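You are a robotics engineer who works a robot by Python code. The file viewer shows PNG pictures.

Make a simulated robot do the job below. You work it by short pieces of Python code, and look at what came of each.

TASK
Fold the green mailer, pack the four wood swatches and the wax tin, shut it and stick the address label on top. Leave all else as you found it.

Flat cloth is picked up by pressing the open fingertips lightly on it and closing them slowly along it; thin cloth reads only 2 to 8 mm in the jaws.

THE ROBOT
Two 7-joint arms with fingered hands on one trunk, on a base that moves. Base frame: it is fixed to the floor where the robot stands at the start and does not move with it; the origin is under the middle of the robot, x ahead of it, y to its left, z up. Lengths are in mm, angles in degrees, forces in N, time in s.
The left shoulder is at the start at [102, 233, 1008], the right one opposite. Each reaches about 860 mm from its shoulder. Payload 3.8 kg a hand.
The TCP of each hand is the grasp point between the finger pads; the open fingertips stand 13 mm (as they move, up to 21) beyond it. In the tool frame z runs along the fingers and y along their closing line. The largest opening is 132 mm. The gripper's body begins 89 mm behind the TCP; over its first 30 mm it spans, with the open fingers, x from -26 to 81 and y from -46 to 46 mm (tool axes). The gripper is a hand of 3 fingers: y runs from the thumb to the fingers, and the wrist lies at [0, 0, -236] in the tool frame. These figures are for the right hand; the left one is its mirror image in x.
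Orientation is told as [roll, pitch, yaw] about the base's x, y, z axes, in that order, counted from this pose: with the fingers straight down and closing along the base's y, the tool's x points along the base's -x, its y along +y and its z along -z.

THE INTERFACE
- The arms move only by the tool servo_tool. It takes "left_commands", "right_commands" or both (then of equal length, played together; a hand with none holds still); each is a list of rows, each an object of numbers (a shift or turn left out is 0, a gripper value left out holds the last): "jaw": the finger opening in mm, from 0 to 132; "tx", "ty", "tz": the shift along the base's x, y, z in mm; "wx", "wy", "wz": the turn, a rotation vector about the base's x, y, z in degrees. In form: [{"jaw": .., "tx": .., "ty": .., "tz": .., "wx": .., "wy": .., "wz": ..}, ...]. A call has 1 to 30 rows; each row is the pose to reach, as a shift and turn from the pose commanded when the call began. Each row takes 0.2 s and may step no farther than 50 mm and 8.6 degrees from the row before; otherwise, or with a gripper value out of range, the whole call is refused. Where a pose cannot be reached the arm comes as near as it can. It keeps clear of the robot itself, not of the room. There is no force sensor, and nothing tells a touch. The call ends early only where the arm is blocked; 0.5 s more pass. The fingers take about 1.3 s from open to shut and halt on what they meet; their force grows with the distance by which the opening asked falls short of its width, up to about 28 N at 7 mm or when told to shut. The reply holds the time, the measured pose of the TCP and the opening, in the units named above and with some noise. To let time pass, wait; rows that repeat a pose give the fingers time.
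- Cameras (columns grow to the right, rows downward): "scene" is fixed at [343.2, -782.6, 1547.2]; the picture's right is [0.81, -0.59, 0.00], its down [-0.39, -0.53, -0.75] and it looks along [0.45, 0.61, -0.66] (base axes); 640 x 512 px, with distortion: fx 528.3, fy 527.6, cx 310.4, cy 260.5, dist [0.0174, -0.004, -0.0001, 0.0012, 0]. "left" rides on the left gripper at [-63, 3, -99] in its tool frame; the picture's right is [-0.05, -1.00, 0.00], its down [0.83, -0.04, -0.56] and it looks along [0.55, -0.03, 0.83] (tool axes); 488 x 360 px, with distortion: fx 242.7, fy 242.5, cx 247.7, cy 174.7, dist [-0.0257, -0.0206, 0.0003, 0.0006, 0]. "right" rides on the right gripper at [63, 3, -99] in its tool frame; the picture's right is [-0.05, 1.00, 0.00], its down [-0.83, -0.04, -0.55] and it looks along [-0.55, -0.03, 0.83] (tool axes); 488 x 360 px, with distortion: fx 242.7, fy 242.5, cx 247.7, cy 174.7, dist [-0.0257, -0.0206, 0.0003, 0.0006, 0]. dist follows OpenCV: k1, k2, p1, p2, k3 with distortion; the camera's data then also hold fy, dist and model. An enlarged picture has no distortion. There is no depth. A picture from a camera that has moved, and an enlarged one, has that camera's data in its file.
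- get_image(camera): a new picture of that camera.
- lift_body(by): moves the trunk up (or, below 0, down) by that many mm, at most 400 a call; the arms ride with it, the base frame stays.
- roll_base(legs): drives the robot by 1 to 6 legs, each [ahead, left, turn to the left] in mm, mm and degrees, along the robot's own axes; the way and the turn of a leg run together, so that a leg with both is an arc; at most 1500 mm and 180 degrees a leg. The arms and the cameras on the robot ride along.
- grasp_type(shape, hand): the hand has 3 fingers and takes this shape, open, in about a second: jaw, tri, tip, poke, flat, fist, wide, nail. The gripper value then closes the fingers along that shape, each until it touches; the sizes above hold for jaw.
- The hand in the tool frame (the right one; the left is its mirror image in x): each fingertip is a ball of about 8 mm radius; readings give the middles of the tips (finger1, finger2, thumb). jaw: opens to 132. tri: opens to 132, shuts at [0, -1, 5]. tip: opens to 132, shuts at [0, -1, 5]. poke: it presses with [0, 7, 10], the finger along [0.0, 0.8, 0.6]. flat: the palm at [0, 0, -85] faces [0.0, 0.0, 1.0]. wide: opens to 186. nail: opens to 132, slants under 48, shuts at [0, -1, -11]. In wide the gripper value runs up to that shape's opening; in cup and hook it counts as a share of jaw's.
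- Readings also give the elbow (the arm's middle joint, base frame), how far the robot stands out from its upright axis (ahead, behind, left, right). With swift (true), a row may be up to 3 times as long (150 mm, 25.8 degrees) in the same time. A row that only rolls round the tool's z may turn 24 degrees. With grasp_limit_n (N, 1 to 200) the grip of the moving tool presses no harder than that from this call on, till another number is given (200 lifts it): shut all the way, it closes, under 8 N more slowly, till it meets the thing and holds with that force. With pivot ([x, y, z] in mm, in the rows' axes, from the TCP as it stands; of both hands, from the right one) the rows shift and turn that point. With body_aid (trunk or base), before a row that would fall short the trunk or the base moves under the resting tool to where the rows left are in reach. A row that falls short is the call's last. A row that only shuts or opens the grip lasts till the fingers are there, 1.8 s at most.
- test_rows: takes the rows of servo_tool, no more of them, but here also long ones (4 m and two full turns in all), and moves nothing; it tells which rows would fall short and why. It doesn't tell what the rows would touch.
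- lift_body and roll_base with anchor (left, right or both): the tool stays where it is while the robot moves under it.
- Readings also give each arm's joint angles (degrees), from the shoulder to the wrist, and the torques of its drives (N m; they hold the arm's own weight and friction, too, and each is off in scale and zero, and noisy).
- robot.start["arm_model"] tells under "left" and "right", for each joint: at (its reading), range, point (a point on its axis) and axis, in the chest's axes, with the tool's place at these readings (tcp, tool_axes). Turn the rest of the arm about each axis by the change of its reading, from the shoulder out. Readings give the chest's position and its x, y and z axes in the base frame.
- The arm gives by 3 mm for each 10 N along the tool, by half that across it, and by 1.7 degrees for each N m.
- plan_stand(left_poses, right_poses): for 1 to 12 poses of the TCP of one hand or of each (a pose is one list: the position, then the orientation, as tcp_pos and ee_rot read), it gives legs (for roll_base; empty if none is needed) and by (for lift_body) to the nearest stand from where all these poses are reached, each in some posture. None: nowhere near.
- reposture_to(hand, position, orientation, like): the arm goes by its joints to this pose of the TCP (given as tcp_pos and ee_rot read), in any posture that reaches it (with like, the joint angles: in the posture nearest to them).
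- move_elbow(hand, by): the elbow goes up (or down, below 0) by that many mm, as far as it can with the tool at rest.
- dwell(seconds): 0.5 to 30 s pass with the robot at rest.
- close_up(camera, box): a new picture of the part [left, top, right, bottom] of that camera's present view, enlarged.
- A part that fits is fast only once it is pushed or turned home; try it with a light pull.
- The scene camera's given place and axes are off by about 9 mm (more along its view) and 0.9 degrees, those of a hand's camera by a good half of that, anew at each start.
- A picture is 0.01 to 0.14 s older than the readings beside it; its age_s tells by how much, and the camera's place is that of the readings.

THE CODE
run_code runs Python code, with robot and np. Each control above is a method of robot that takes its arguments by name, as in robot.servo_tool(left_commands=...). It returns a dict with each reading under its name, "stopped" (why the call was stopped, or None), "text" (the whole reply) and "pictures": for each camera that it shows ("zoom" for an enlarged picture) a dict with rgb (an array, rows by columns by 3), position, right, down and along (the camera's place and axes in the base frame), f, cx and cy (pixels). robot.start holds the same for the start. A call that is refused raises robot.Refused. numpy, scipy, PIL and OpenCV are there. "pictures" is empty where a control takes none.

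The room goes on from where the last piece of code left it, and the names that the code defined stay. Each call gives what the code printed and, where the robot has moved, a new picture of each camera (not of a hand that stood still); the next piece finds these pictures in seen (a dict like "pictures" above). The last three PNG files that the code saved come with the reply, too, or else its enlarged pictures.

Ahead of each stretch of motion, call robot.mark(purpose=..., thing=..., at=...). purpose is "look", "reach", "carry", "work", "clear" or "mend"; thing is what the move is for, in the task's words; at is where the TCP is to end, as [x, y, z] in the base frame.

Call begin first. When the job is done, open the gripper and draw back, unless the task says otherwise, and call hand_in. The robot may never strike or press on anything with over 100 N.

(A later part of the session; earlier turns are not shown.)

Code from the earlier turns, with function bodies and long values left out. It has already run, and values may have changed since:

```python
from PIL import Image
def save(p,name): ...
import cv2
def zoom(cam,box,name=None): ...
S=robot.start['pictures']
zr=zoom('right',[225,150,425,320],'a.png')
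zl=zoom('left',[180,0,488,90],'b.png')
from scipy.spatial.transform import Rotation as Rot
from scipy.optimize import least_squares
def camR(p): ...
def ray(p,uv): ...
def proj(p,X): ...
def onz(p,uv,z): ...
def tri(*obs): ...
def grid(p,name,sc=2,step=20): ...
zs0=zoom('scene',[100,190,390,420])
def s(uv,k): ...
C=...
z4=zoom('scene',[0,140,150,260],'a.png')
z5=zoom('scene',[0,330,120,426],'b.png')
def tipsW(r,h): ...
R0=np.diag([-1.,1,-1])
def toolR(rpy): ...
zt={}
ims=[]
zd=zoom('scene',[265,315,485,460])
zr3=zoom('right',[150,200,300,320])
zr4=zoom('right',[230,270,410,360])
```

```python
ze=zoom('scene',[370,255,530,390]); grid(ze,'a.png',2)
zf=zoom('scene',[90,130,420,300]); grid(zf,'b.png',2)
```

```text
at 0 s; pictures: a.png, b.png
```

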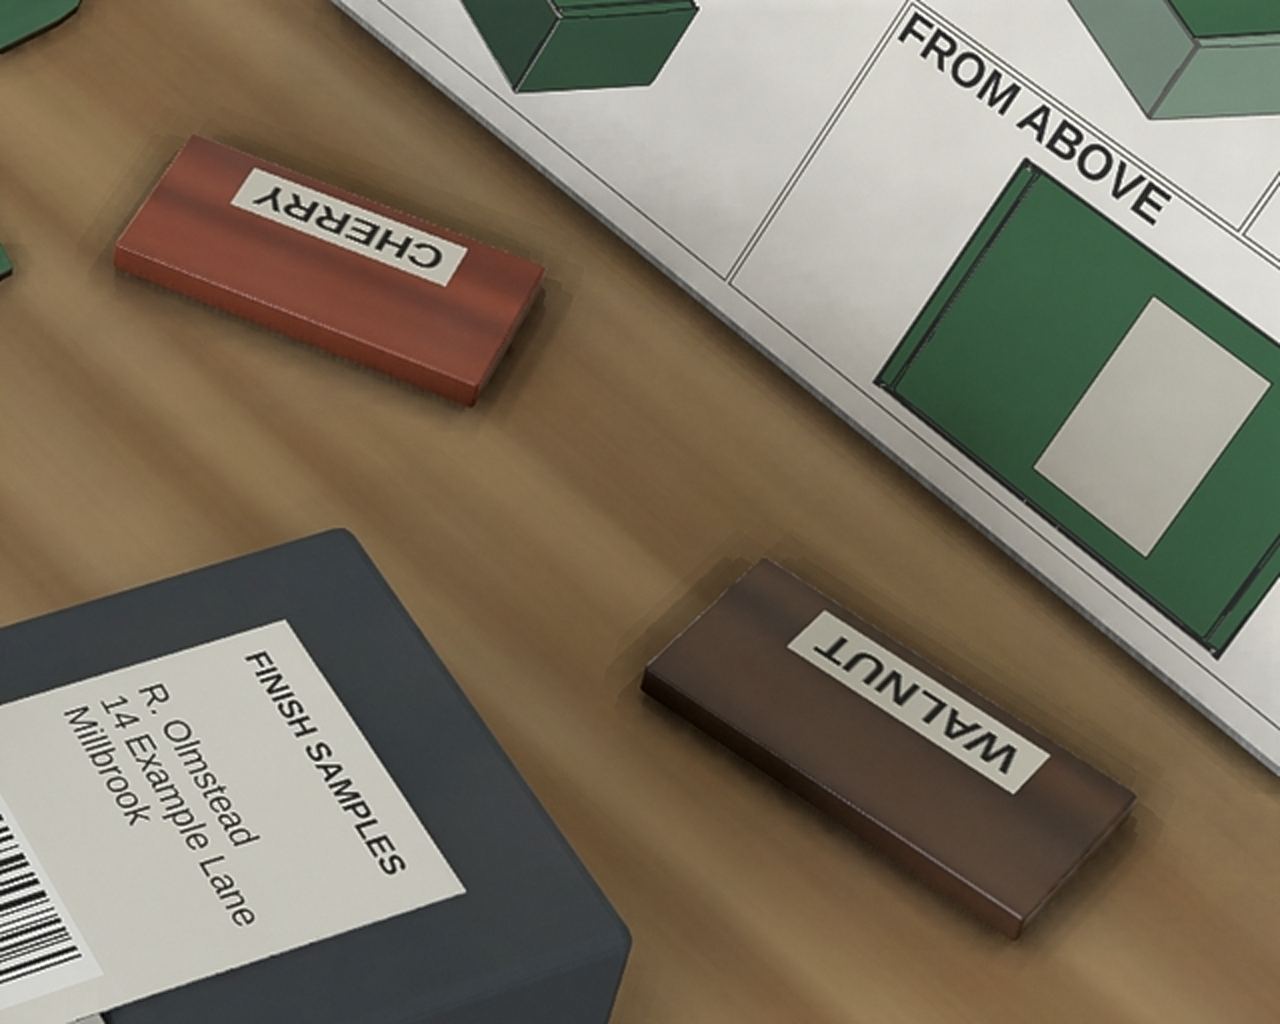

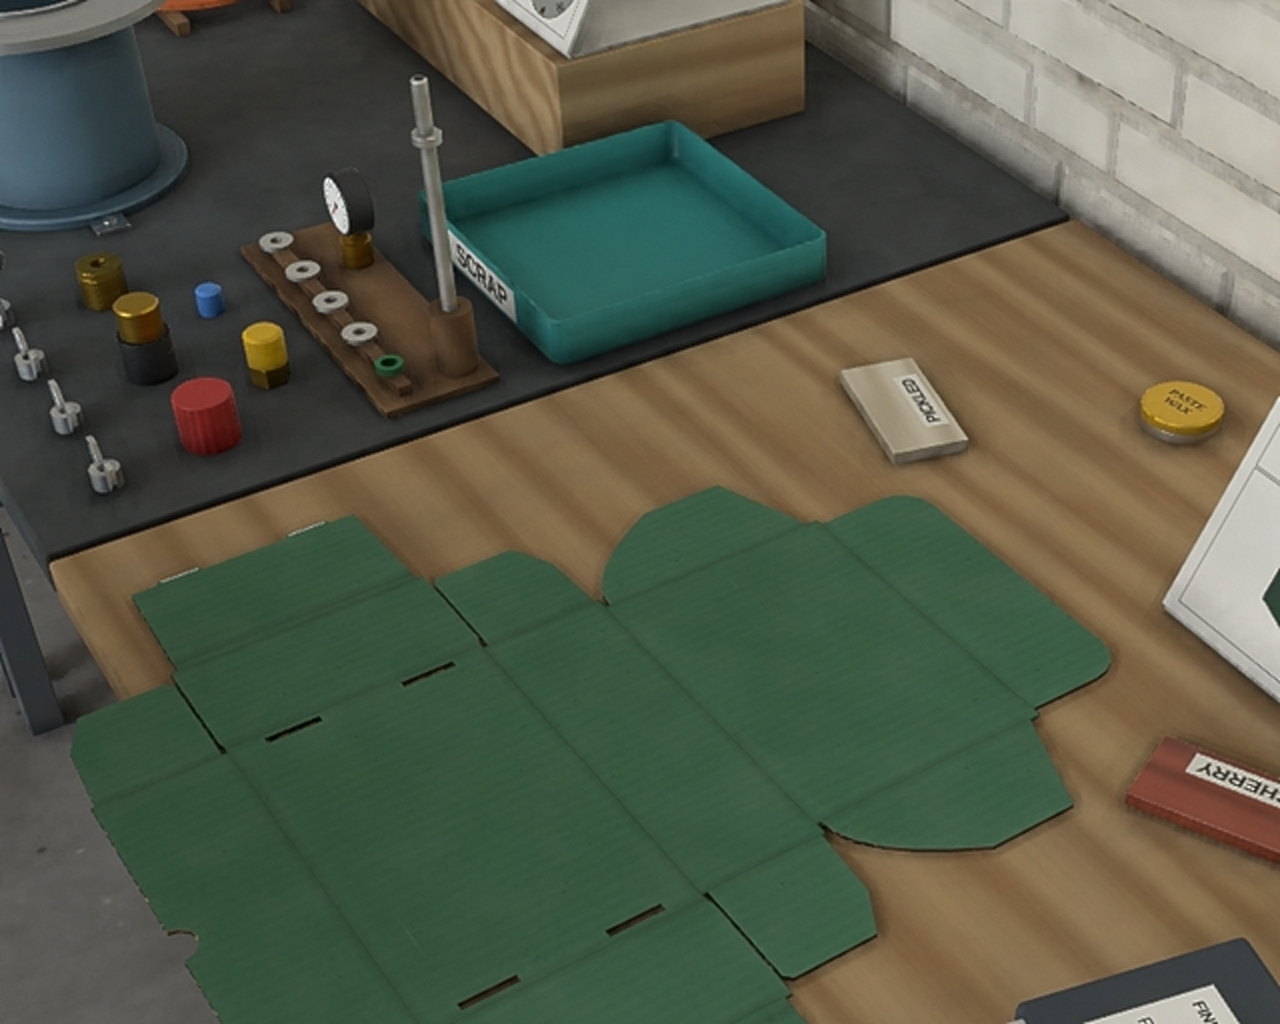

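```python
CAL={'scene':np.zeros(6),'left':np.zeros(6),'right':np.zeros(6)}
def corr(p,cam,c=None):
    c=CAL[cam] if c is None else c
    R=camR(p); U,_,Vt=np.linalg.svd(R); R=U@Vt
    R2=Rot.from_rotvec(np.radians(c[3:])).as_matrix().T@R
    q=dict(p); q['position']=np.array(p['position'])+R.T@c[:3]; q['right'],q['down'],q['along']=R2; q['cam']=cam
    return q
OBS=[] # (name, cam, pic, uv, sigma_px)
KNOWN={}
PLANE=set()
for k,(a,b,c) in C.items():
    if a: OBS.append((k,'scene',zs0,s(a,2),0.8))
    if b: OBS.append((k,'right',zr,s(b,3),0.7))
    if c: OBS.append((k,'left',zl,s(c,2),0.8))
    if k not in('notchR','notchL','frontR','frontL'): PLANE.add(k)
for k,ps,a,pr,b in [
 ('lab_nl',zd,(427,332),zr3,(453,459)),('lab_nr',zd,(547,557),zr3,(236,431)),('lab_fr',zd,(942,426),zr3,(213,608)),('lab_fl',zd,(803,216),zr3,(406,630)),
 ('eb1',zd,(139,687),zr3,(414,121)),('eb2',zd,(160,738),zr3,(369,114)),('eb3',zd,(370,667),zr3,(348,231)),('eb4',zd,(349,619),zr3,(392,236)),
 ('ch1',ze,(255,168),zr3,(772,648)),('ch2',ze,(231,205),zr3,(761,631)),('ch3',ze,(446,286),zr3,(648,659)),('ch4',ze,(468,249),zr3,(661,676)),
 ('wax',zf,(1183,404),zr4,(586,476)),('pick_fr',zf,(968,437),zr4,(714,364)),('pick_fl',zf,(912,359),zr4,(861,384)),('pick_nr',zf,(895,451),zr4,(757,323)),
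 ('card_corner',ze,(727,281),zr4,(44,377)),('card_box',ze,(517,92),zr4,(183,385)),
 ]:
    OBS.append((k,'scene',ps,s(a,2),0.8)); OBS.append((k,'right',pr,s(b,2),1.0))
TL=tipsW(robot.start,'left'); TR=tipsW(robot.start,'right')
for i in range(3): KNOWN['L%d'%i]=TL[i]; KNOWN['R%d'%i]=TR[i]
OBS+=[('R2','right',zt['r_th'],(265,185),10),('R0','right',zt['r_f'],(240,128),8),('R1','right',zt['r_f'],(184,298),8),
      ('L2','left',zt['l_th'],(198,172),10),('L0','left',zt['l_f'],(210,125),8),('L1','left',zt['l_f'],(258,278),8),
      ('L2','scene',z4,(328,469),4),('L1','scene',z4,(181,298),4),('R2','scene',z5,(157,437),8)]
def BA(verbose=True):
    names=sorted({o[0] for o in OBS if o[0] not in KNOWN})
    X0=[]
    for n in names:
        ob=[(corr(o[2],o[1]),o[3]) for o in OBS if o[0]==n]
        X0.append(tri(*ob)[0] if len(ob)>1 else onz(*ob[0],838))
    cams=['scene','left','right']
    x0=np.concatenate([CAL[c] for c in cams]+[[838]]+X0)
    pri={'scene':[6,6,12,.9,.9,.9],'left':[3.5,3.5,7,.5,.5,.5],'right':[3.5,3.5,7,.5,.5,.5]}
    def f(x):
        cal={c:x[6*i:6*i+6] for i,c in enumerate(cams)}; zp=x[18]
        P=dict(zip(names,x[19:].reshape(-1,3))); P.update(KNOWN)
        r=[]; cache={}
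        for n,c,p,uv,sg in OBS:
            if id(p) not in cache: cache[id(p)]=corr(p,c,cal[c])
            r.extend((proj(cache[id(p)],P[n])[0]-uv)/sg)
        for c in cams: r.extend(cal[c]/pri[c])
        for n in sorted(PLANE): r.append((P[n][2]-zp)/0.7)
        return np.array(r)
    res=least_squares(f,x0,loss='soft_l1',f_scale=2)
    x=res.x
    cov=np.linalg.inv(res.jac.T@res.jac); sd=np.sqrt(np.diag(cov))
    for i,c in enumerate(cams):
        CAL[c]=x[6*i:6*i+6].copy(); print(c,np.round(CAL[c],2).tolist(),'sd',np.round(sd[6*i:6*i+6],2).tolist())
    print('plane',x[18],sd[18],'cost',res.cost,len(res.fun))
    P=dict(zip(names,x[19:].reshape(-1,3)))
    r=res.fun
    if verbose:
        for n in names: print(n,P[n],[ (o[1][0],round(float(np.hypot(*r[2*i:2*i+2])),1)) for i,o in enumerate(OBS) if o[0]==n])
    print([(o[0],o[1][0],np.round(r[2*i:2*i+2],1).tolist()) for i,o in enumerate(OBS) if o[0] in KNOWN])
    return P,x[18]
P,ZP=BA()
```

```text
scene [-0.42, 5.58, -4.25, -0.67, 1.19, -0.2] sd [3.17, 3.45, 3.95, 0.2, 0.16, 0.22]
left [-2.18, -2.22, -4.68, -0.19, 0.32, 0.1] sd [1.15, 1.09, 1.02, 0.37, 0.3, 0.28]
right [2.94, -2.2, 8.14, 0.16, -0.02, -0.05] sd [0.79, 0.67, 0.84, 0.18, 0.17, 0.17]
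plane 802.3278037206759 2.010334420417065 cost 19.722439475686524 205
card_box [1031.2 -307.2  817.8] [('s', 0.3), ('r', 0.8)]
card_corner [1023.3 -388.6  815.9] [('s', 0.1), ('r', 0.3)]
ch1 [ 957.3 -283.2  812.1] [('s', 0.3), ('r', 0.5)]
ch2 [ 943.4 -288.7  810.8] [('s', 0.4), ('r', 0.8)]
ch3 [ 966.4 -344.5  811.8] [('s', 0.1), ('r', 0.3)]
ch4 [ 980.1 -338.9  813. ] [('s', 0.1), ('r', 0.3)]
dustL_a [843.7  71.  802.1] [('s', 0.5), ('r', 0.7)]
dustL_b [893.5  69.6 802.2] [('s', 0.7), ('r', 0.5)]
dustR_a [ 834.8 -265.4  802. ] [('s', 0.5), ('r', 1.2)]
dustR_b [ 886.  -267.4  802.5] [('s', 0.3), ('r', 0.6)]
eb1 [ 594.3 -412.1  810.7] [('s', 0.3), ('r', 0.5)]
eb2 [ 590.1 -427.7  810.5] [('s', 0.2), ('r', 0.3)]
eb3 [ 647.7 -444.7  812.1] [('s', 0.2), ('r', 0.4)]
eb4 [ 653.  -428.9  810.6] [('s', 0.2), ('r', 0.4)]
frontL [482.6  27.4 798.9] [('s', 0.1), ('l', 0.1)]
frontR [ 476.6 -198.8  802.2] [('s', 0.8), ('r', 0.8), ('l', 0.2)]
innerR_far [ 688.8 -360.3  802.6] [('s', 0.4), ('r', 0.6)]
innerR_near [ 551.2 -355.7  802.3] [('s', 0.3), ('r', 0.3)]
lab_fl [ 806.9 -435.6  878.7] [('s', 0.1), ('r', 0.2)]
lab_fr [ 785.7 -509.2  879.2] [('s', 0.0), ('r', 0.0)]
lab_nl [ 696.8 -403.6  876.8] [('s', 0.3), ('r', 0.4)]
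lab_nr [ 675.7 -477.4  877.6] [('s', 0.5), ('r', 1.0)]
lidL0 [779.2  11.  802.4] [('s', 0.8), ('r', 0.6)]
lidL1 [922.1   5.2 802.1] [('s', 0.7), ('r', 0.7)]
lidR0 [ 773.8 -201.3  802.3] [('s', 0.5), ('r', 0.5)]
lidR1 [ 916.4 -205.3  802.5] [('s', 0.6), ('r', 0.6)]
notchL [479.6 -75.4 801.4] [('s', 0.2), ('r', 0.2), ('l', 0.2)]
notchR [479.  -97.2 800.8] [('s', 1.3), ('r', 1.2), ('l', 0.3)]
pick_fl [1073.3  105.5  807.8] [('s', 0.6), ('r', 0.5)]
pick_fr [1044.9   12.   808.3] [('s', 0.8), ('r', 0.7)]
pick_nr [998.2  26.3 808.3] [('s', 1.0), ('r', 0.9)]
slitBR [ 700.1 -207.1  802.5] [('s', 0.7), ('r', 1.1)]
slitFL [553.5  25.8 802.5] [('s', 0.6), ('l', 0.3)]
slitFR [ 547.3 -202.5  802. ] [('s', 1.2), ('r', 1.0)]
slotR_far [ 663.2 -201.5  802.5] [('s', 0.4), ('r', 0.5)]
slotR_near [ 584.4 -198.8  802.2] [('s', 0.3), ('r', 0.2)]
wax [1174.1  -45.4  814.6] [('s', 0.0), ('r', 0.0)]
[('R2', 'r', [-0.1, 0.5]), ('R0', 'r', [0.9, 0.2]), ('R1', 'r', [-0.5, -1.1]), ('L2', 'l', [-0.0, 0.5]), ('L0', 'l', [-0.9, -1.2]), ('L1', 'l', [0.9, 0.0]), ('L2', 's', [0.2, 0.7]), ('L1', 's', [-0.3, 0.5]), ('R2', 's', [0.0, -0.4])]
at 0 s; pictures: none, as the robot has not moved
```

```python
def Z(cam,box):
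    return corr(zoom(cam,box),cam)
def mosaic(cam,O,U,V,ur,vr,res,tiles):
    us=np.arange(ur[0],ur[1],res); vs=np.arange(vr[0],vr[1],res)
    uu,vv=np.meshgrid(us,vs)
    X=np.array(O)+uu.reshape(-1,1)*np.array(U)+vv.reshape(-1,1)*np.array(V)
    out=np.zeros(uu.shape+(3,),np.uint8)
    for p in tiles:
        q=proj(p,X).astype(np.float32).reshape(uu.shape+(2,))
        h,w=p['rgb'].shape[:2]
        m=(q[...,0]>1)&(q[...,0]<w-2)&(q[...,1]>1)&(q[...,1]<h-2)
        im=cv2.remap(p['rgb'],q[...,0],q[...,1],cv2.INTER_LINEAR)
        out[m]=im[m]
    return out
tiles0=[zoom('scene',[x,y,x+125,y+100]) for x in (95,185,275) for y in (195,260,325)]
# blank frame: origin mid-base
Oc=(P['slitFR']+P['slitFL'])/2
yaw=np.degrees(np.arctan2(*(P['slitBR']-P['slitFR'])[[1,0]])); print(yaw, np.degrees(np.arctan2(*(P['lidL1']-P['lidL0'])[[1,0]])), np.degrees(np.arctan2(*(P['slitFL']-P['slitFR'])[[1,0]]))-90, np.degrees(np.arctan2(*(P['lidL1']-P['lidR1'])[[1,0]]))-90)
yaw=-1.58
ex=np.array([np.cos(np.radians(yaw)),np.sin(np.radians(yaw)),0]); ey=np.array([-ex[1],ex[0],0])
O=np.array([*((P['slitFL']+P['slitBR'])/2)[:2],ZP]); print(O)
T=[corr(t,'scene') for t in tiles0]
def drawgrid(im,ur,vr,res,step=20,su=1,sv=1):
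    im=im.copy()
    for u in range(int(np.ceil(ur[0]/step))*step,int(ur[1]),step):
        x=int(round((u-ur[0])/res)); ov=im.copy(); cv2.line(ov,(x,0),(x,im.shape[0]),(255,255,0),1); im=cv2.addWeighted(ov,.25,im,.75,0); cv2.putText(im,str(su*u),(x+1,12),0,.38,(255,255,255),1)
    for v in range(int(np.ceil(vr[0]/step))*step,int(vr[1]),step):
        y=int(round((v-vr[0])/res)); ov=im.copy(); cv2.line(ov,(0,y),(im.shape[1],y),(255,255,0),1); im=cv2.addWeighted(ov,.25,im,.75,0); cv2.putText(im,str(sv*v),(1,y-1),0,.38,(255,255,255),1)
    return im
im=mosaic('scene',O,-ey,-ex,(-290,290),(-380,170),0.4,T)
im=np.clip(im.astype(float)*1.7,0,255).astype(np.uint8)
Image.fromarray(drawgrid(im,(-290,290),(-380,170),0.4,20,-1,-1)).save('a.png')
im=mosaic('scene',O,-ey,-ex,(80,280),(-170,160),0.22,T)
im=np.clip(im.astype(float)*1.7,0,255).astype(np.uint8)
Image.fromarray(drawgrid(im,(80,280),(-170,160),0.22,10,-1,-1)).save('b.png')
im=mosaic('scene',O,-ey,-ex,(60,200),(-380,-130),0.22,T)
im=np.clip(im.astype(float)*1.7,0,255).astype(np.uint8)
Image.fromarray(drawgrid(im,(60,200),(-380,-130),0.22,10,-1,-1)).save('c.png')
```

```text
-1.7014264123355474 -2.306984844182975 -1.5385483462015799 -1.5422830554897615
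[626.8 -90.6 802.3]
at 0 s; pictures: a.png, b.png, c.png
```

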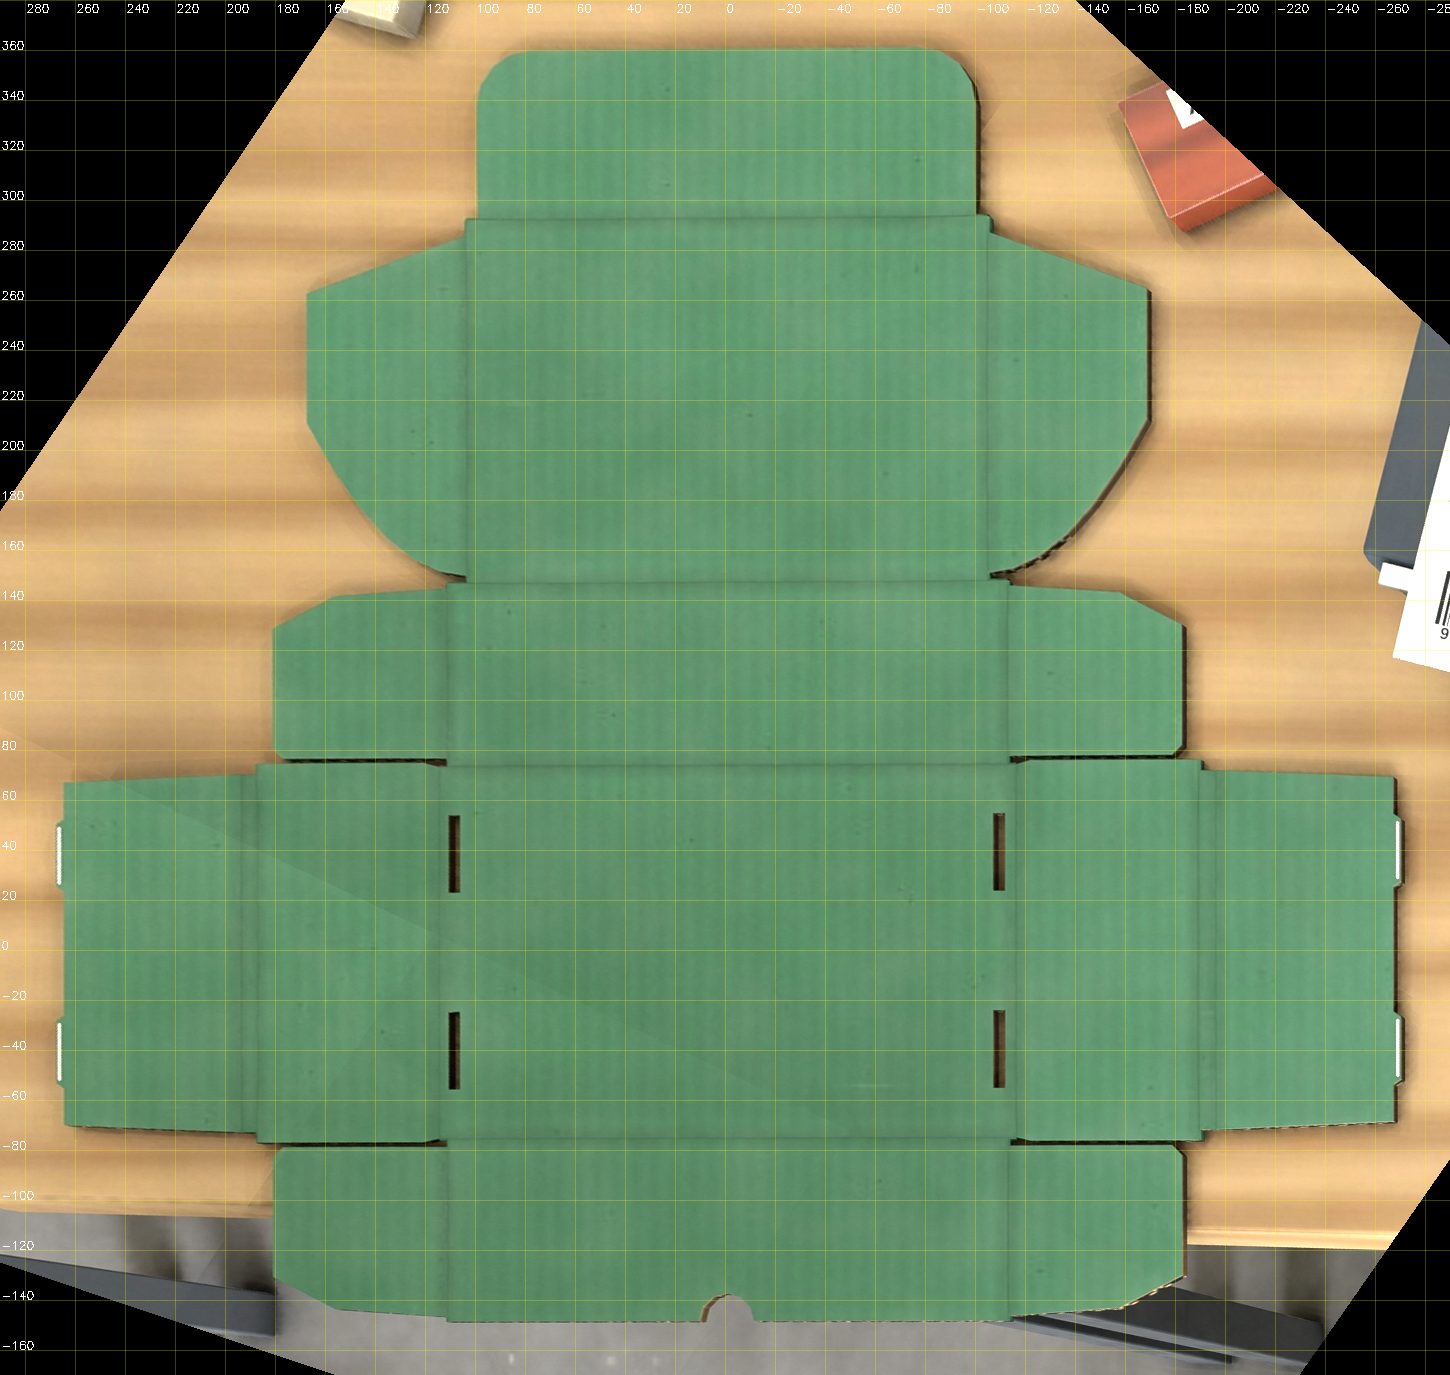

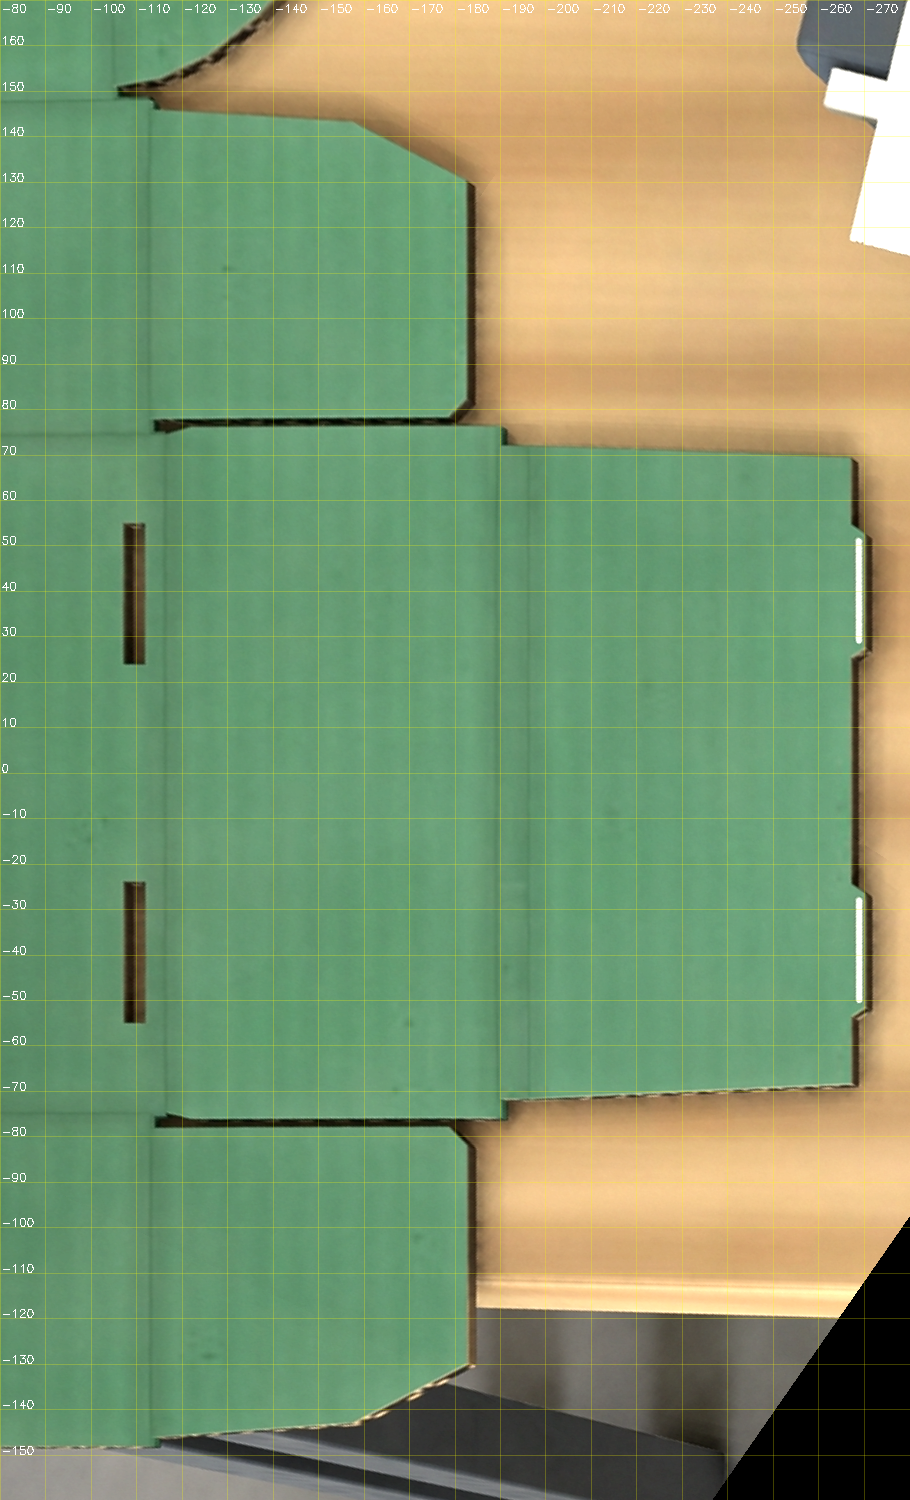

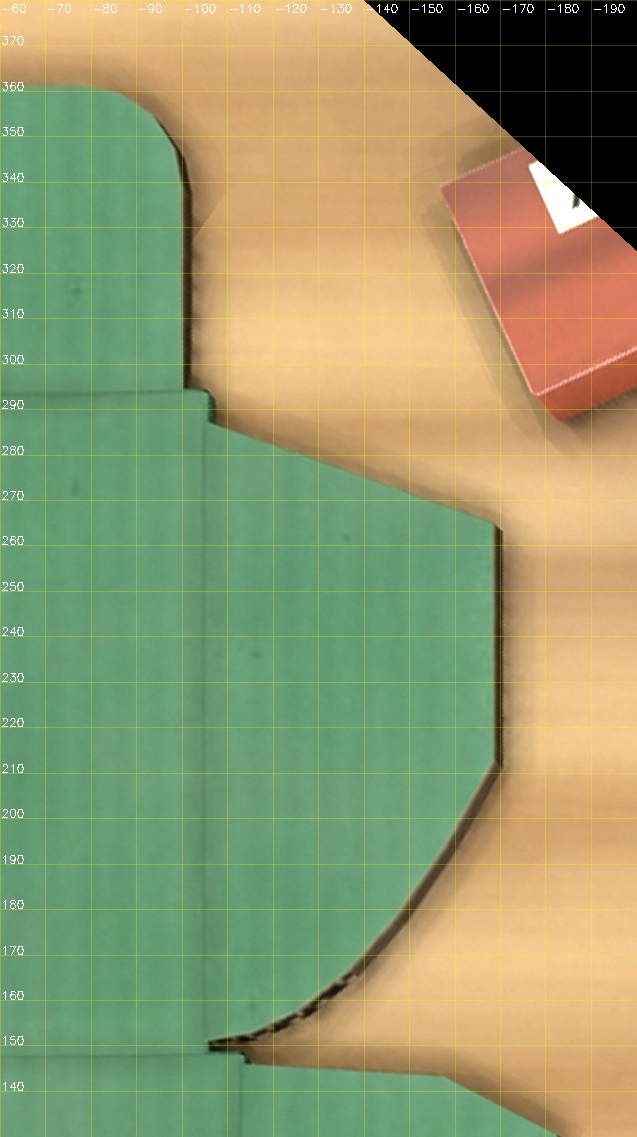

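```python
AM=robot.start['arm_model']
def rv(v): return Rot.from_rotvec(np.radians(v)).as_matrix()
def FKc(h,q):
    m=AM[h]; R=np.eye(3); t=np.zeros(3); pts=[]; axs=[]
    for i in range(7):
        p=np.array(m['point'][i]); a=np.array(m['axis'][i]); a=a/np.linalg.norm(a)
        pts.append(R@p+t); axs.append(R@a)
        Ri=rv(a*(q[i]-m['at'][i])); t=R@(p-Ri@p)+t; R=R@Ri
    return R@np.array(m['tcp'])+t, R@np.array(m['tool_axes']).T, np.array(pts), np.array(axs)
def chest(r): return np.array(r['chest position']), np.array(r['chest axes']).T
def FK(h,q,ch):
    p,R,pts,axs=FKc(h,q); return ch[0]+ch[1]@p, ch[1]@R, ch[0]+pts@ch[1].T, axs@ch[1].T
for h in('left','right'):
    p,R,pts,axs=FK(h,robot.start[h+'_joint angles'],chest(robot.start)); print(p); print(np.round(R,2)); print(pts)
def rpy(R): return Rot.from_matrix(R@R0.T).as_euler('xyz',degrees=True)
for nm,l,r in [('fold',[[627,-60,815,0,0,180],[627,170,810,0,0,180]],[[627,-350,810,0,0,0],[490,-90,790,0,-50,0]]),
               ('fold+far',[[627,-60,815,0,0,180],[627,170,810,0,0,180]],[[627,-350,810,0,0,0],[490,-90,790,0,-50,0],[990,-120,810,0,0,90]]),
               ('tin',[[1174,-45,812,0,-40,0]],None),('tin0',[[1174,-45,812,0,0,0]],None)]:
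    kw={'left_poses':l}
    if r: kw['right_poses']=r
    try: print(nm,robot.plan_stand(**kw)['text'])
    except Exception as e: print(nm,e)
pl=corr(S['left'],'left')
print(onz(pl,(229,117),0),onz(pl,(274,118),0))
for z in (350,400,450): print(onz(pl,(222,145),z))
for z in (750,800,850): print(onz(pl,(260,243),z))
```

```text
[437.2  44.1 973. ]
[[-1.  0.  0.]
 [ 0.  1.  0.]
 [-0.  0. -1.]]
[[  72.3  173.2  991.5]
 [ 102.8  232.6 1008.9]
 [ 193.2  263.3 1024.6]
 [ 410.1  309.8 1075.2]
 [ 438.1  227.  1123.5]
 [ 437.1   43.9 1209.4]
 [ 437.1   43.9 1154.4]]
[ 298.4 -324.1 1091.2]
[[-1.  0.  0.]
 [ 0.  1.  0.]
 [-0.  0. -1.]]
[[  72.3 -174.6  991.5]
 [  92.8 -240.5  990.5]
 [  89.8 -321.6 1043. ]
 [ 102.3 -499.4 1184.6]
 [ 169.1 -456.4 1245. ]
 [ 298.1 -324.2 1327.5]
 [ 298.1 -324.2 1272.5]]
fold legs: [[75.0, -75.0, 0.0]]
by: 0.0
fold+far legs: None
by: None
tin legs: [[375.0, -75.0, 0.0], [0.0, 0.0, -30.0]]
by: 100.0
tin0 legs: [[375.0, -75.0, 0.0], [0.0, 0.0, -60.0]]
by: 100.0
[ 98.5 107.5   0. ] [ 104.4 -100.     0. ]
[132.2 110.9 350. ]
[157.8 106.7 400. ]
[183.4 102.5 450. ]
[123.3   3.  750. ]
[181.9  10.2 800. ]
[240.5  17.5 850. ]
at 0 s; pictures: scene
```

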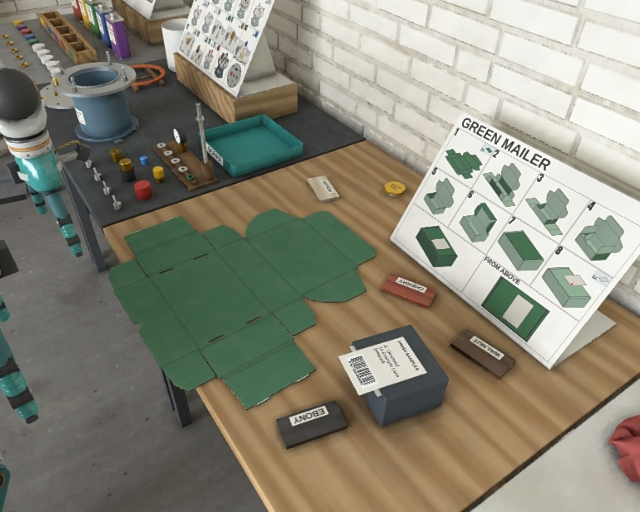

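```python
def pose(r,h): return np.array(r[h+'_tcp_pos'],float), toolR(r[h+'_ee_rot'])
p0,Rr=pose(robot.start,'right')
pr=corr(S['right'],'right')
ims=[]
for xo in (10,22):
    im=mosaic('right',p0+Rr[:,0]*xo,Rr[:,1],Rr[:,2],(-100,100),(-100,30),0.2,[pr])
    ims.append(drawgrid(im,(-100,100),(-100,30),0.2,10))
Image.fromarray(np.vstack(ims)).save('a.png')
zh=Z('scene',[0,50,200,270])
p0l,Rl=pose(robot.start,'left')
im=cv2.resize(zh['rgb'],None,fx=2,fy=2,interpolation=cv2.INTER_CUBIC)
for zz in (0,-50,-85,-138,-181,-236):
    pts=[p0l+Rl@np.array([45*np.cos(a),45*np.sin(a),zz]) for a in np.linspace(0,2*np.pi,37)]
    q=(proj(zh,pts)*2).astype(np.int32); cv2.polylines(im,[q],True,(255,0,0),1); cv2.putText(im,str(zz),tuple(int(v) for v in q[18]),0,.5,(255,255,0),1)
Image.fromarray(im).save('b.png')
```

```text
at 0 s; pictures: a.png, b.png
```

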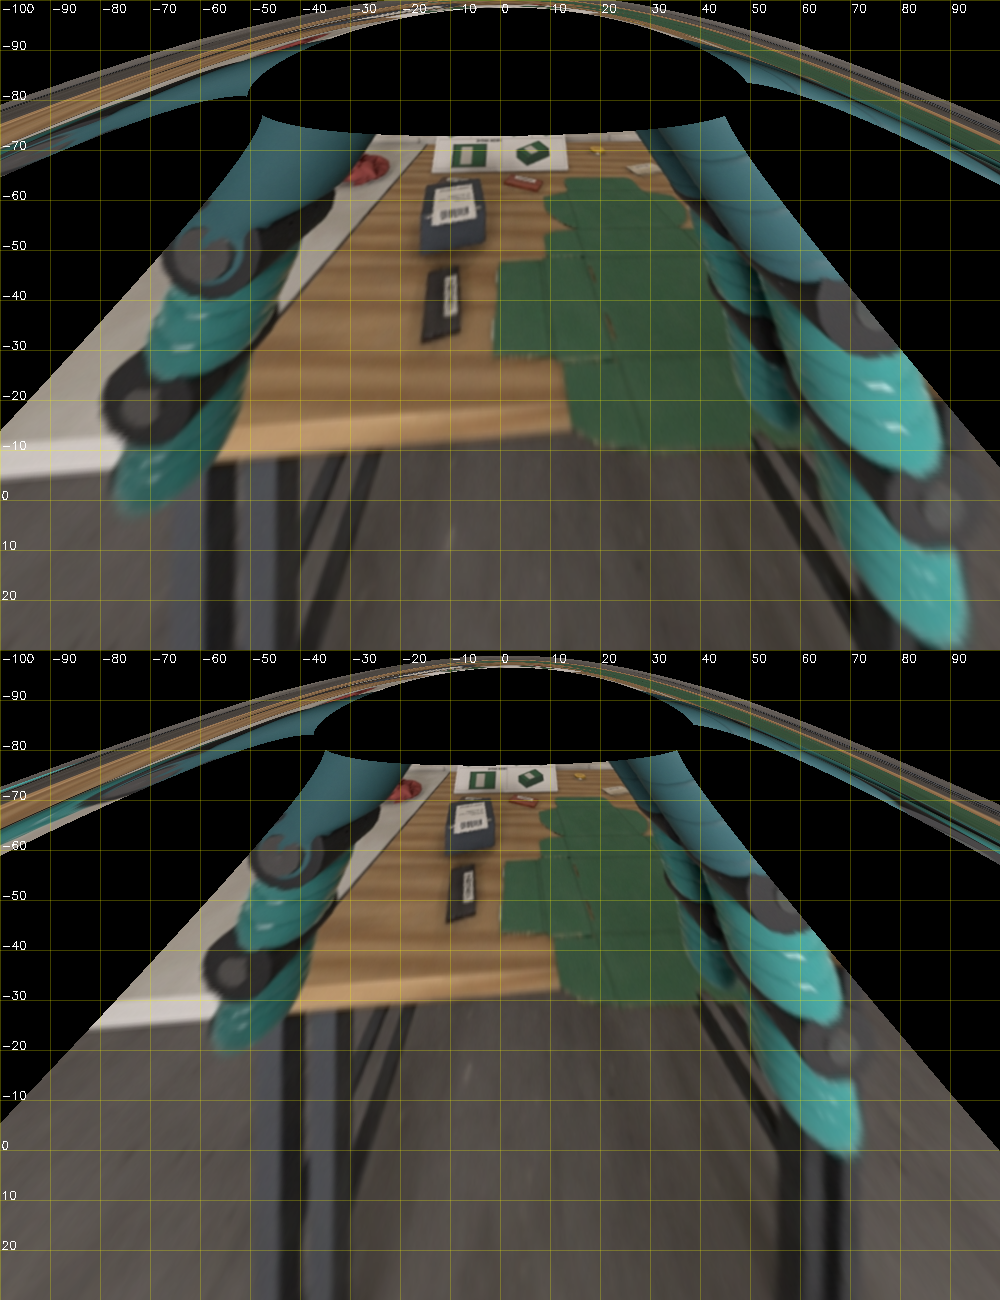

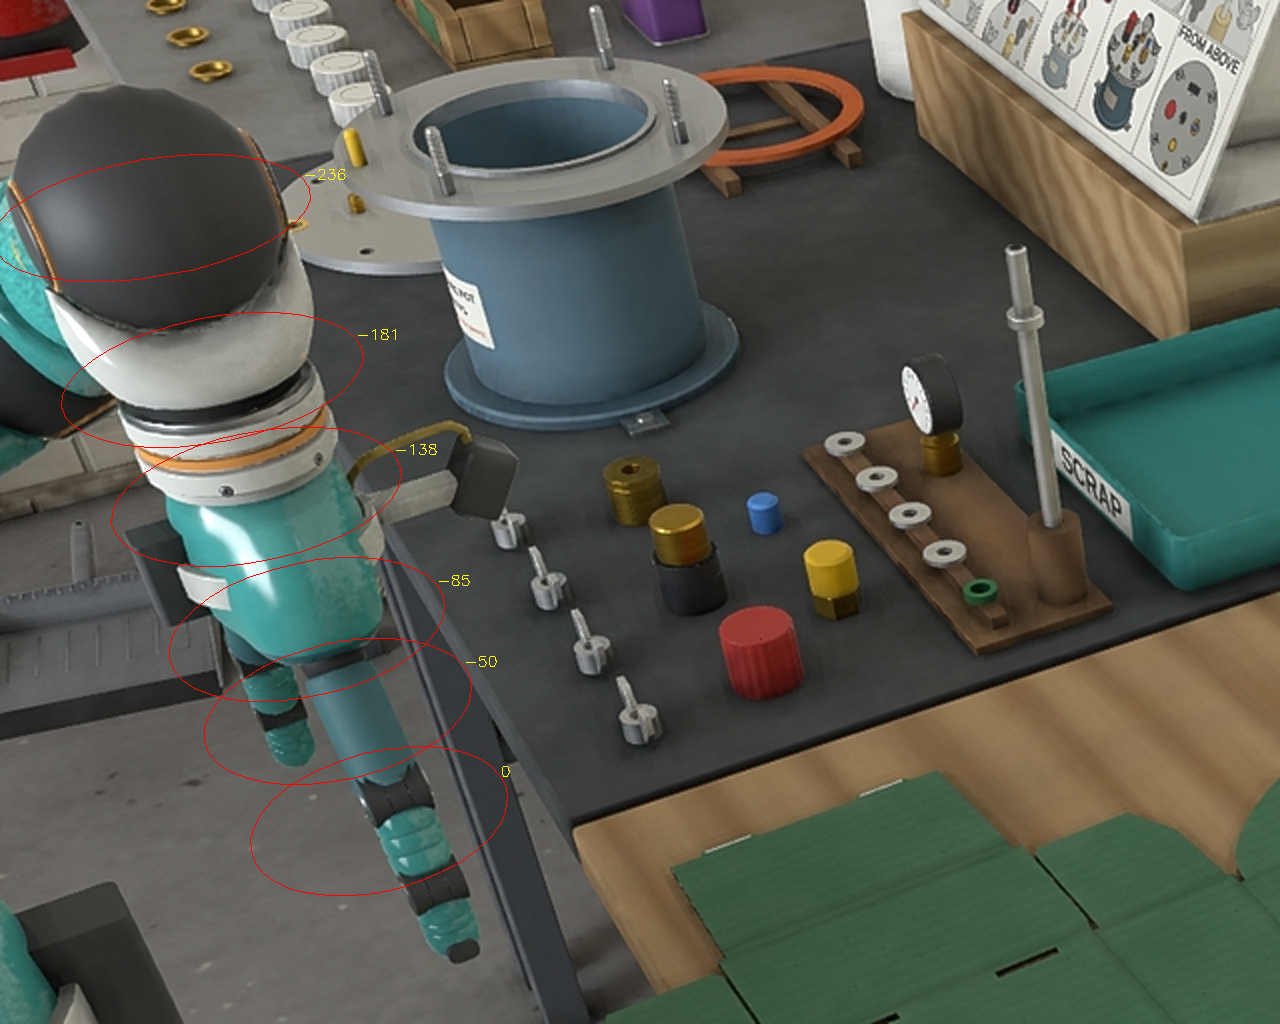

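```python
ZT=ZP-3
sd,se,sf,s0=[corr(p,'scene') for p in (zd,ze,zf,S['scene'])]
def oz(p,uv,z,k=2): return onz(p,s(uv,k),z)
print('disp top',[oz(sd,uv,877) for uv in [(508,243),(850,143),(1072,463),(707,590)]])
print('disp bot',[oz(sd,uv,ZT) for uv in [(683,744),(1025,622)]])
print('bar',[oz(sd,uv,877) for uv in [(494,275),(518,268),(680,558),(656,566)]])
for nm,p,uvs in [('ebony',sd,[(65,698),(410,585),(479,735),(123,857)]),('cherry',se,[(194,135),(545,269),(474,387),(117,246)]),('walnut',se,[(766,559),(1135,796),(1021,921),(645,668)]),('pickled',sf,[(840,371),(912,359),(968,437),(895,451)])]:
    q=np.array([oz(p,uv,ZT+10) for uv in uvs]); print(nm,q.mean(0),[round(float(np.linalg.norm(q[i]-q[(i+1)%4])),1) for i in range(4)],[round(float(np.degrees(np.arctan2(*(q[(i+1)%4]-q[i])[[1,0]]))),1) for i in range(4)])
print('ebony bottom',oz(sd,(125,873),ZT),oz(sd,(123,857),ZT+10))
print('tin',oz(sf,(1183,404),ZT+16),oz(sf,(1141,405),ZT+16),oz(sf,(1225,405),ZT+16))
b=oz(sf,(455,365),ZT+10); print('rod base',b)
o,d=ray(sf,s((419,78),2)); t=np.linalg.norm(b[:2]-o[:2])/np.linalg.norm(d[:2]); print('rod top',o+t*d)
print('redcap',oz(sf,(210,432),ZT),'tray',oz(sf,(560,365),ZT),oz(sf,(826,278),ZT),'table corner',oz(sf,(52,562),ZT),oz(sf,(1072,222),ZT))
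print('card bottom',onz(s0,(390,240),ZT),onz(s0,(551,370),ZT))
for uv,bot in (((463,112),(390,240)),):
    b=onz(s0,bot,ZT); o,d=ray(s0,uv); t=(b[1]-10-o[1])/d[1]; print('card top',o+t*d)
print('table edge',onz(s0,(200,389),ZT),onz(s0,(275,511),ZT))

# ---- mailer model (blank frame u,v ; mid-plane w=0) ----
PAN={}
def addp(n,par,poly,hp=None,ha=None): PAN[n]=(par,np.array([[a,b,0.] for a,b in poly]),None if hp is None else np.array(hp,float),None if ha is None else np.array(ha,float))
addp('base',None,[(-74.5,-115.5),(74.5,-115.5),(74.5,115.5),(-74.5,115.5)])
addp('front','base',[(-74.5,-112.3),(-74.5,112.3),(-148,112.3),(-148,10),(-138,0),(-148,-10),(-148,-112.3)],(-74.5,0,0),(0,1,0))
addp('back','base',[(74.5,-112.3),(74.5,112.3),(148,112.3),(148,-112.3)],(74.5,0,0),(0,-1,0))
addp('lid','back',[(148,-104.5),(148,104.5),(293.5,104.5),(293.5,-104.5)],(148,0,0),(0,-1,0))
addp('tuck','lid',[(293.5,-99.5),(293.5,99.5),(338,99.5),(348,98),(355,93),(360,85),(361,76),(361,-76),(360,-85),(355,-93),(348,-98),(338,-99.5)],(293.5,0,0),(0,-1,0))
for sn,g in (('L',1),('R',-1)):
    for fn,par,f in (('F','front',-1),('B','back',1)):
        addp('ear'+fn+sn,par,[(f*a,g*b) for a,b in [(77.5,112.3),(77.5,178),(82,182),(130,182),(143,157),(146,112.3)]],(0,g*112.3,0),(g,0,0))
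    addp('side'+sn,'base',[(-76,g*115.5),(76,g*115.5),(76,g*188.5),(-76,g*188.5)],(0,g*115.5,0),(g,0,0))
    addp('strip'+sn,'side'+sn,[(-72,g*188.5),(72,g*188.5),(72,g*195),(-72,g*195)],(0,g*188.5,0),(g,0,0))
    addp('inner'+sn,'strip'+sn,[(a,g*b) for a,b in [(-72,195),(72,195),(69,266.3),(54,266.3),(52,269.3),(27,269.3),(25,266.3),(-25,266.3),(-27,269.3),(-52,269.3),(-54,266.3),(-69,266.3)]],(0,g*195,0),(g,0,0))
    addp('dust'+sn,'lid',[(a,g*b) for a,b in [(151,104.5),(153,115),(158,125),(168,138),(187,153),(212,168),(264,168),(287,104.5)]],(0,g*104.5,0),(g,0,0))
BOX={'x':O[0]+0.0,'y':O[1]-0.8,'z':ZP-1.5,'yaw':-1.5,'roll':0,'pitch':0}
ANG={n:0. for n in PAN}
def boxT(B=None):
    B=BOX if B is None else B
    return Rot.from_euler('xyz',[B.get('roll',0),B.get('pitch',0),B['yaw']],degrees=True).as_matrix(),np.array([B['x'],B['y'],B['z']])
def panT(n,A=None,B=None):
    A=ANG if A is None else A
    par,poly,hp,ha=PAN[n]
    if par is None: return boxT(B)
    R,t=panT(par,A,B); Ri=rv(ha*A[n]); return R@Ri, R@(hp-Ri@hp)+t
def W(n,p,A=None,B=None):
    R,t=panT(n,A,B); return np.array(p,float)@R.T+t
def BW(p): return W('base',p)
def overlay(p,A=None,B=None,k=2,w=0,names=None,gain=1.3):
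    im=cv2.resize(p['rgb'],None,fx=k,fy=k,interpolation=cv2.INTER_CUBIC); im=np.clip(im*gain,0,255).astype(np.uint8)
    for n in (names or PAN):
        X=W(n,PAN[n][1]+[0,0,w],A,B)
        X=np.vstack([np.linspace(X[i],X[(i+1)%len(X)],8) for i in range(len(X))])
        c=(X-p['position'])@camR(p).T
        ok=(c[:,2]>10)&(np.hypot(c[:,0],c[:,1])<1.6*c[:,2])
        q=((proj(p,X)+.5)*k-.5)
        for i in range(len(X)-1):
            if ok[i] and ok[i+1]: cv2.line(im,tuple((q[i]*8).astype(int).tolist()),tuple((q[i+1]*8).astype(int).tolist()),(255,40,255),1,cv2.LINE_AA,3)
    return im
def sv(im,name): Image.fromarray(im).save(name)
sv(overlay(corr(zs0,'scene'),w=1.5),'a.png')
```

```text
disp top [array([ 734.6, -393. ,  877. ]), array([ 838.3, -423.1,  877. ]), array([ 806.1, -536.8,  877. ]), array([ 702.4, -508.3,  877. ])]
disp bot [array([ 706.3, -507.3,  799.3]), array([ 809.2, -536.2,  799.3])]
bar [array([ 724.1, -399.3,  877. ]), array([ 731.1, -401.4,  877. ]), array([ 703.3, -497.3,  877. ]), array([ 696.8, -495.4,  877. ])]
ebony [ 618.3 -439.5  809.3] [100.6, 49.1, 100.1, 48.9] [-15.9, -107.0, 164.0, 73.5]
cherry [ 951.7 -317.5  809.3] [99.5, 49.7, 98.8, 49.8] [-67.0, -158.0, 113.1, 22.8]
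walnut [ 945.4 -506.6  809.3] [99.0, 50.1, 100.0, 49.9] [-82.4, -172.5, 97.6, 6.4]
pickled [1034.5   65.   809.3] [49.8, 94.6, 48.7, 95.7] [-18.8, -106.4, 162.4, 74.2]
ebony bottom [ 564.1 -448.5  799.3] [ 563.2 -449.1  809.3]
tin [1173.3  -46.1  815.3] [1150.7  -31.3  815.3] [1194.4  -62.5  815.3]
rod base [824.3 270.1 809.3]
rod top [ 825.4  269.6 1007.1]
redcap [668.7 305.7 799.3] tray [887.  244.4 799.3] [1096.4  232.2  799.3] table corner [540.2 235.4 799.3] [1291.3  191.6  799.3]
card bottom [1036.4 -176.1  799.3] [1017.3 -598.8  799.3]
card top [1183.4 -186.1 1066.9]
table edge [ 510.4 -275.5  799.3] [ 499.1 -513.7  799.3]
at 0 s; pictures: a.png
```

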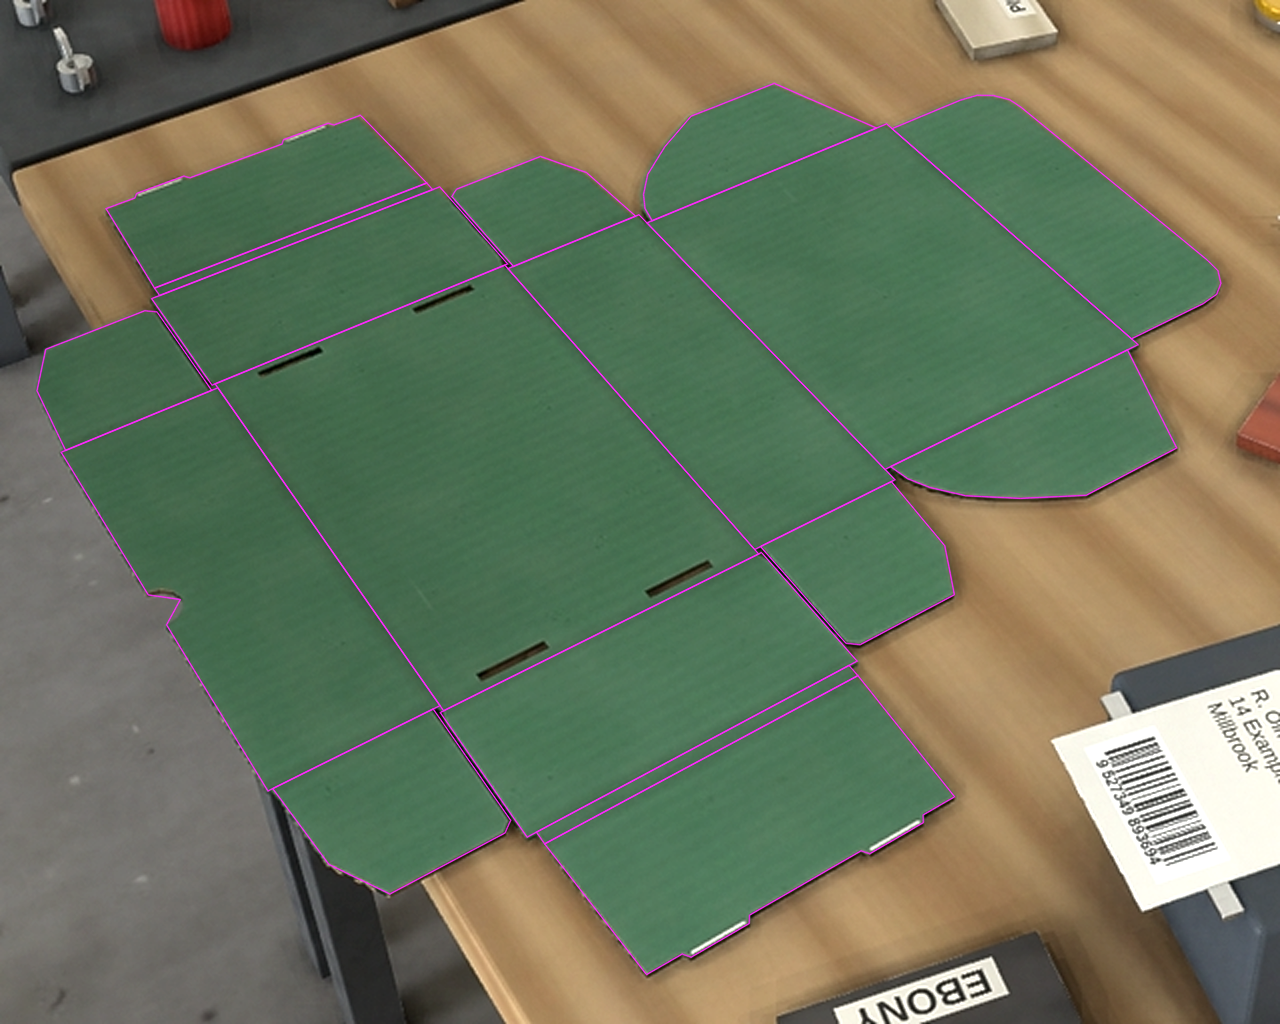

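```python
robot.mark(purpose='reach',thing='green mailer',at=[545,-45,1072])
r=robot.lift_body(by=100); print(r['text'])
r=robot.roll_base(legs=[[110,-90,0]]); print(r['text'])
```

```text
time: 1.8
left_tcp_pos: [437.4, 45.5, 1072.2]
left_ee_rot: [0.1, 0.1, 0.1]
left_finger_gap: 131.8
left_shape: jaw
left_fingertips: [[-12.4, 74.6, 4.9], [12.2, 73.3, 4.9], [-0.3, -75.4, 3.9]]
left_joint angles: [117.6, 44.2, -50.3, 98.5, -75.4, 114.7, -4.5]
left_joint torques: [15.71, 3.9, 6.41, -0.82, 0.04, 0.04, 0.02]
left_elbow: [388.4, 306.2, 1176.8]
right_tcp_pos: [298.4, -323.6, 1189.6]
right_ee_rot: [0.3, 0.1, 0.1]
right_finger_gap: 131.8
right_shape: jaw
right_fingertips: [[11.5, 74.4, 4.6], [-11.7, 74.1, 5.9], [-0.7, -75.3, 3.7]]
right_joint angles: [50.2, 143.0, 3.9, 107.8, -31.7, 101.8, 118.4]
right_joint torques: [3.32, 7.55, 3.63, -4.66, 0.03, 0.14, 0.03]
right_elbow: [41.5, -448.0, 1343.1]
trunk travel left (down, up): [-400.0, 82.0]
robot x, y, heading: [-0.3, 0.8, 0.2]
stands out: [525.0, 280.0, 377.0, 526.0]
chest position: [33.4, 0.4, 1101.9]
chest axes: [[0.9146, 0.0001, -0.4044], [0.0, 1.0, 0.0002], [0.4044, -0.0001, 0.9146]]
time: 3.6
left_tcp_pos: [547.9, -44.2, 1072.2]
left_ee_rot: [0.1, 0.0, 0.2]
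left_finger_gap: 131.8
left_shape: jaw
left_fingertips: [[-12.4, 74.6, 4.9], [12.2, 73.3, 4.9], [-0.3, -75.4, 3.9]]
left_joint angles: [117.6, 44.2, -50.3, 98.4, -75.4, 114.7, -4.5]
left_joint torques: [15.96, 2.92, 5.88, -0.89, -0.07, -0.05, 0.06]
left_elbow: [496.7, 220.7, 1178.1]
right_tcp_pos: [409.3, -413.9, 1189.6]
right_ee_rot: [-0.1, 0.0, 0.1]
right_finger_gap: 131.8
right_shape: jaw
right_fingertips: [[11.5, 74.4, 4.6], [-11.7, 74.1, 5.9], [-0.7, -75.3, 3.7]]
right_joint angles: [50.3, 143.1, 4.0, 108.0, -31.8, 101.8, 118.5]
right_joint torques: [3.27, 6.62, 3.24, -4.38, 0.03, 0.11, -0.03]
right_elbow: [149.1, -536.6, 1340.9]
trunk travel left (down, up): [-400.0, 82.0]
robot x, y, heading: [110.1, -92.9, 0.1]
stands out: [525.0, 280.0, 377.0, 525.0]
chest position: [144.3, -91.6, 1101.1]
chest axes: [[0.9146, 0.0015, -0.4044], [-0.0015, 1.0, 0.0003], [0.4044, 0.0003, 0.9146]]
at 4 s; pictures: scene, right, left
```

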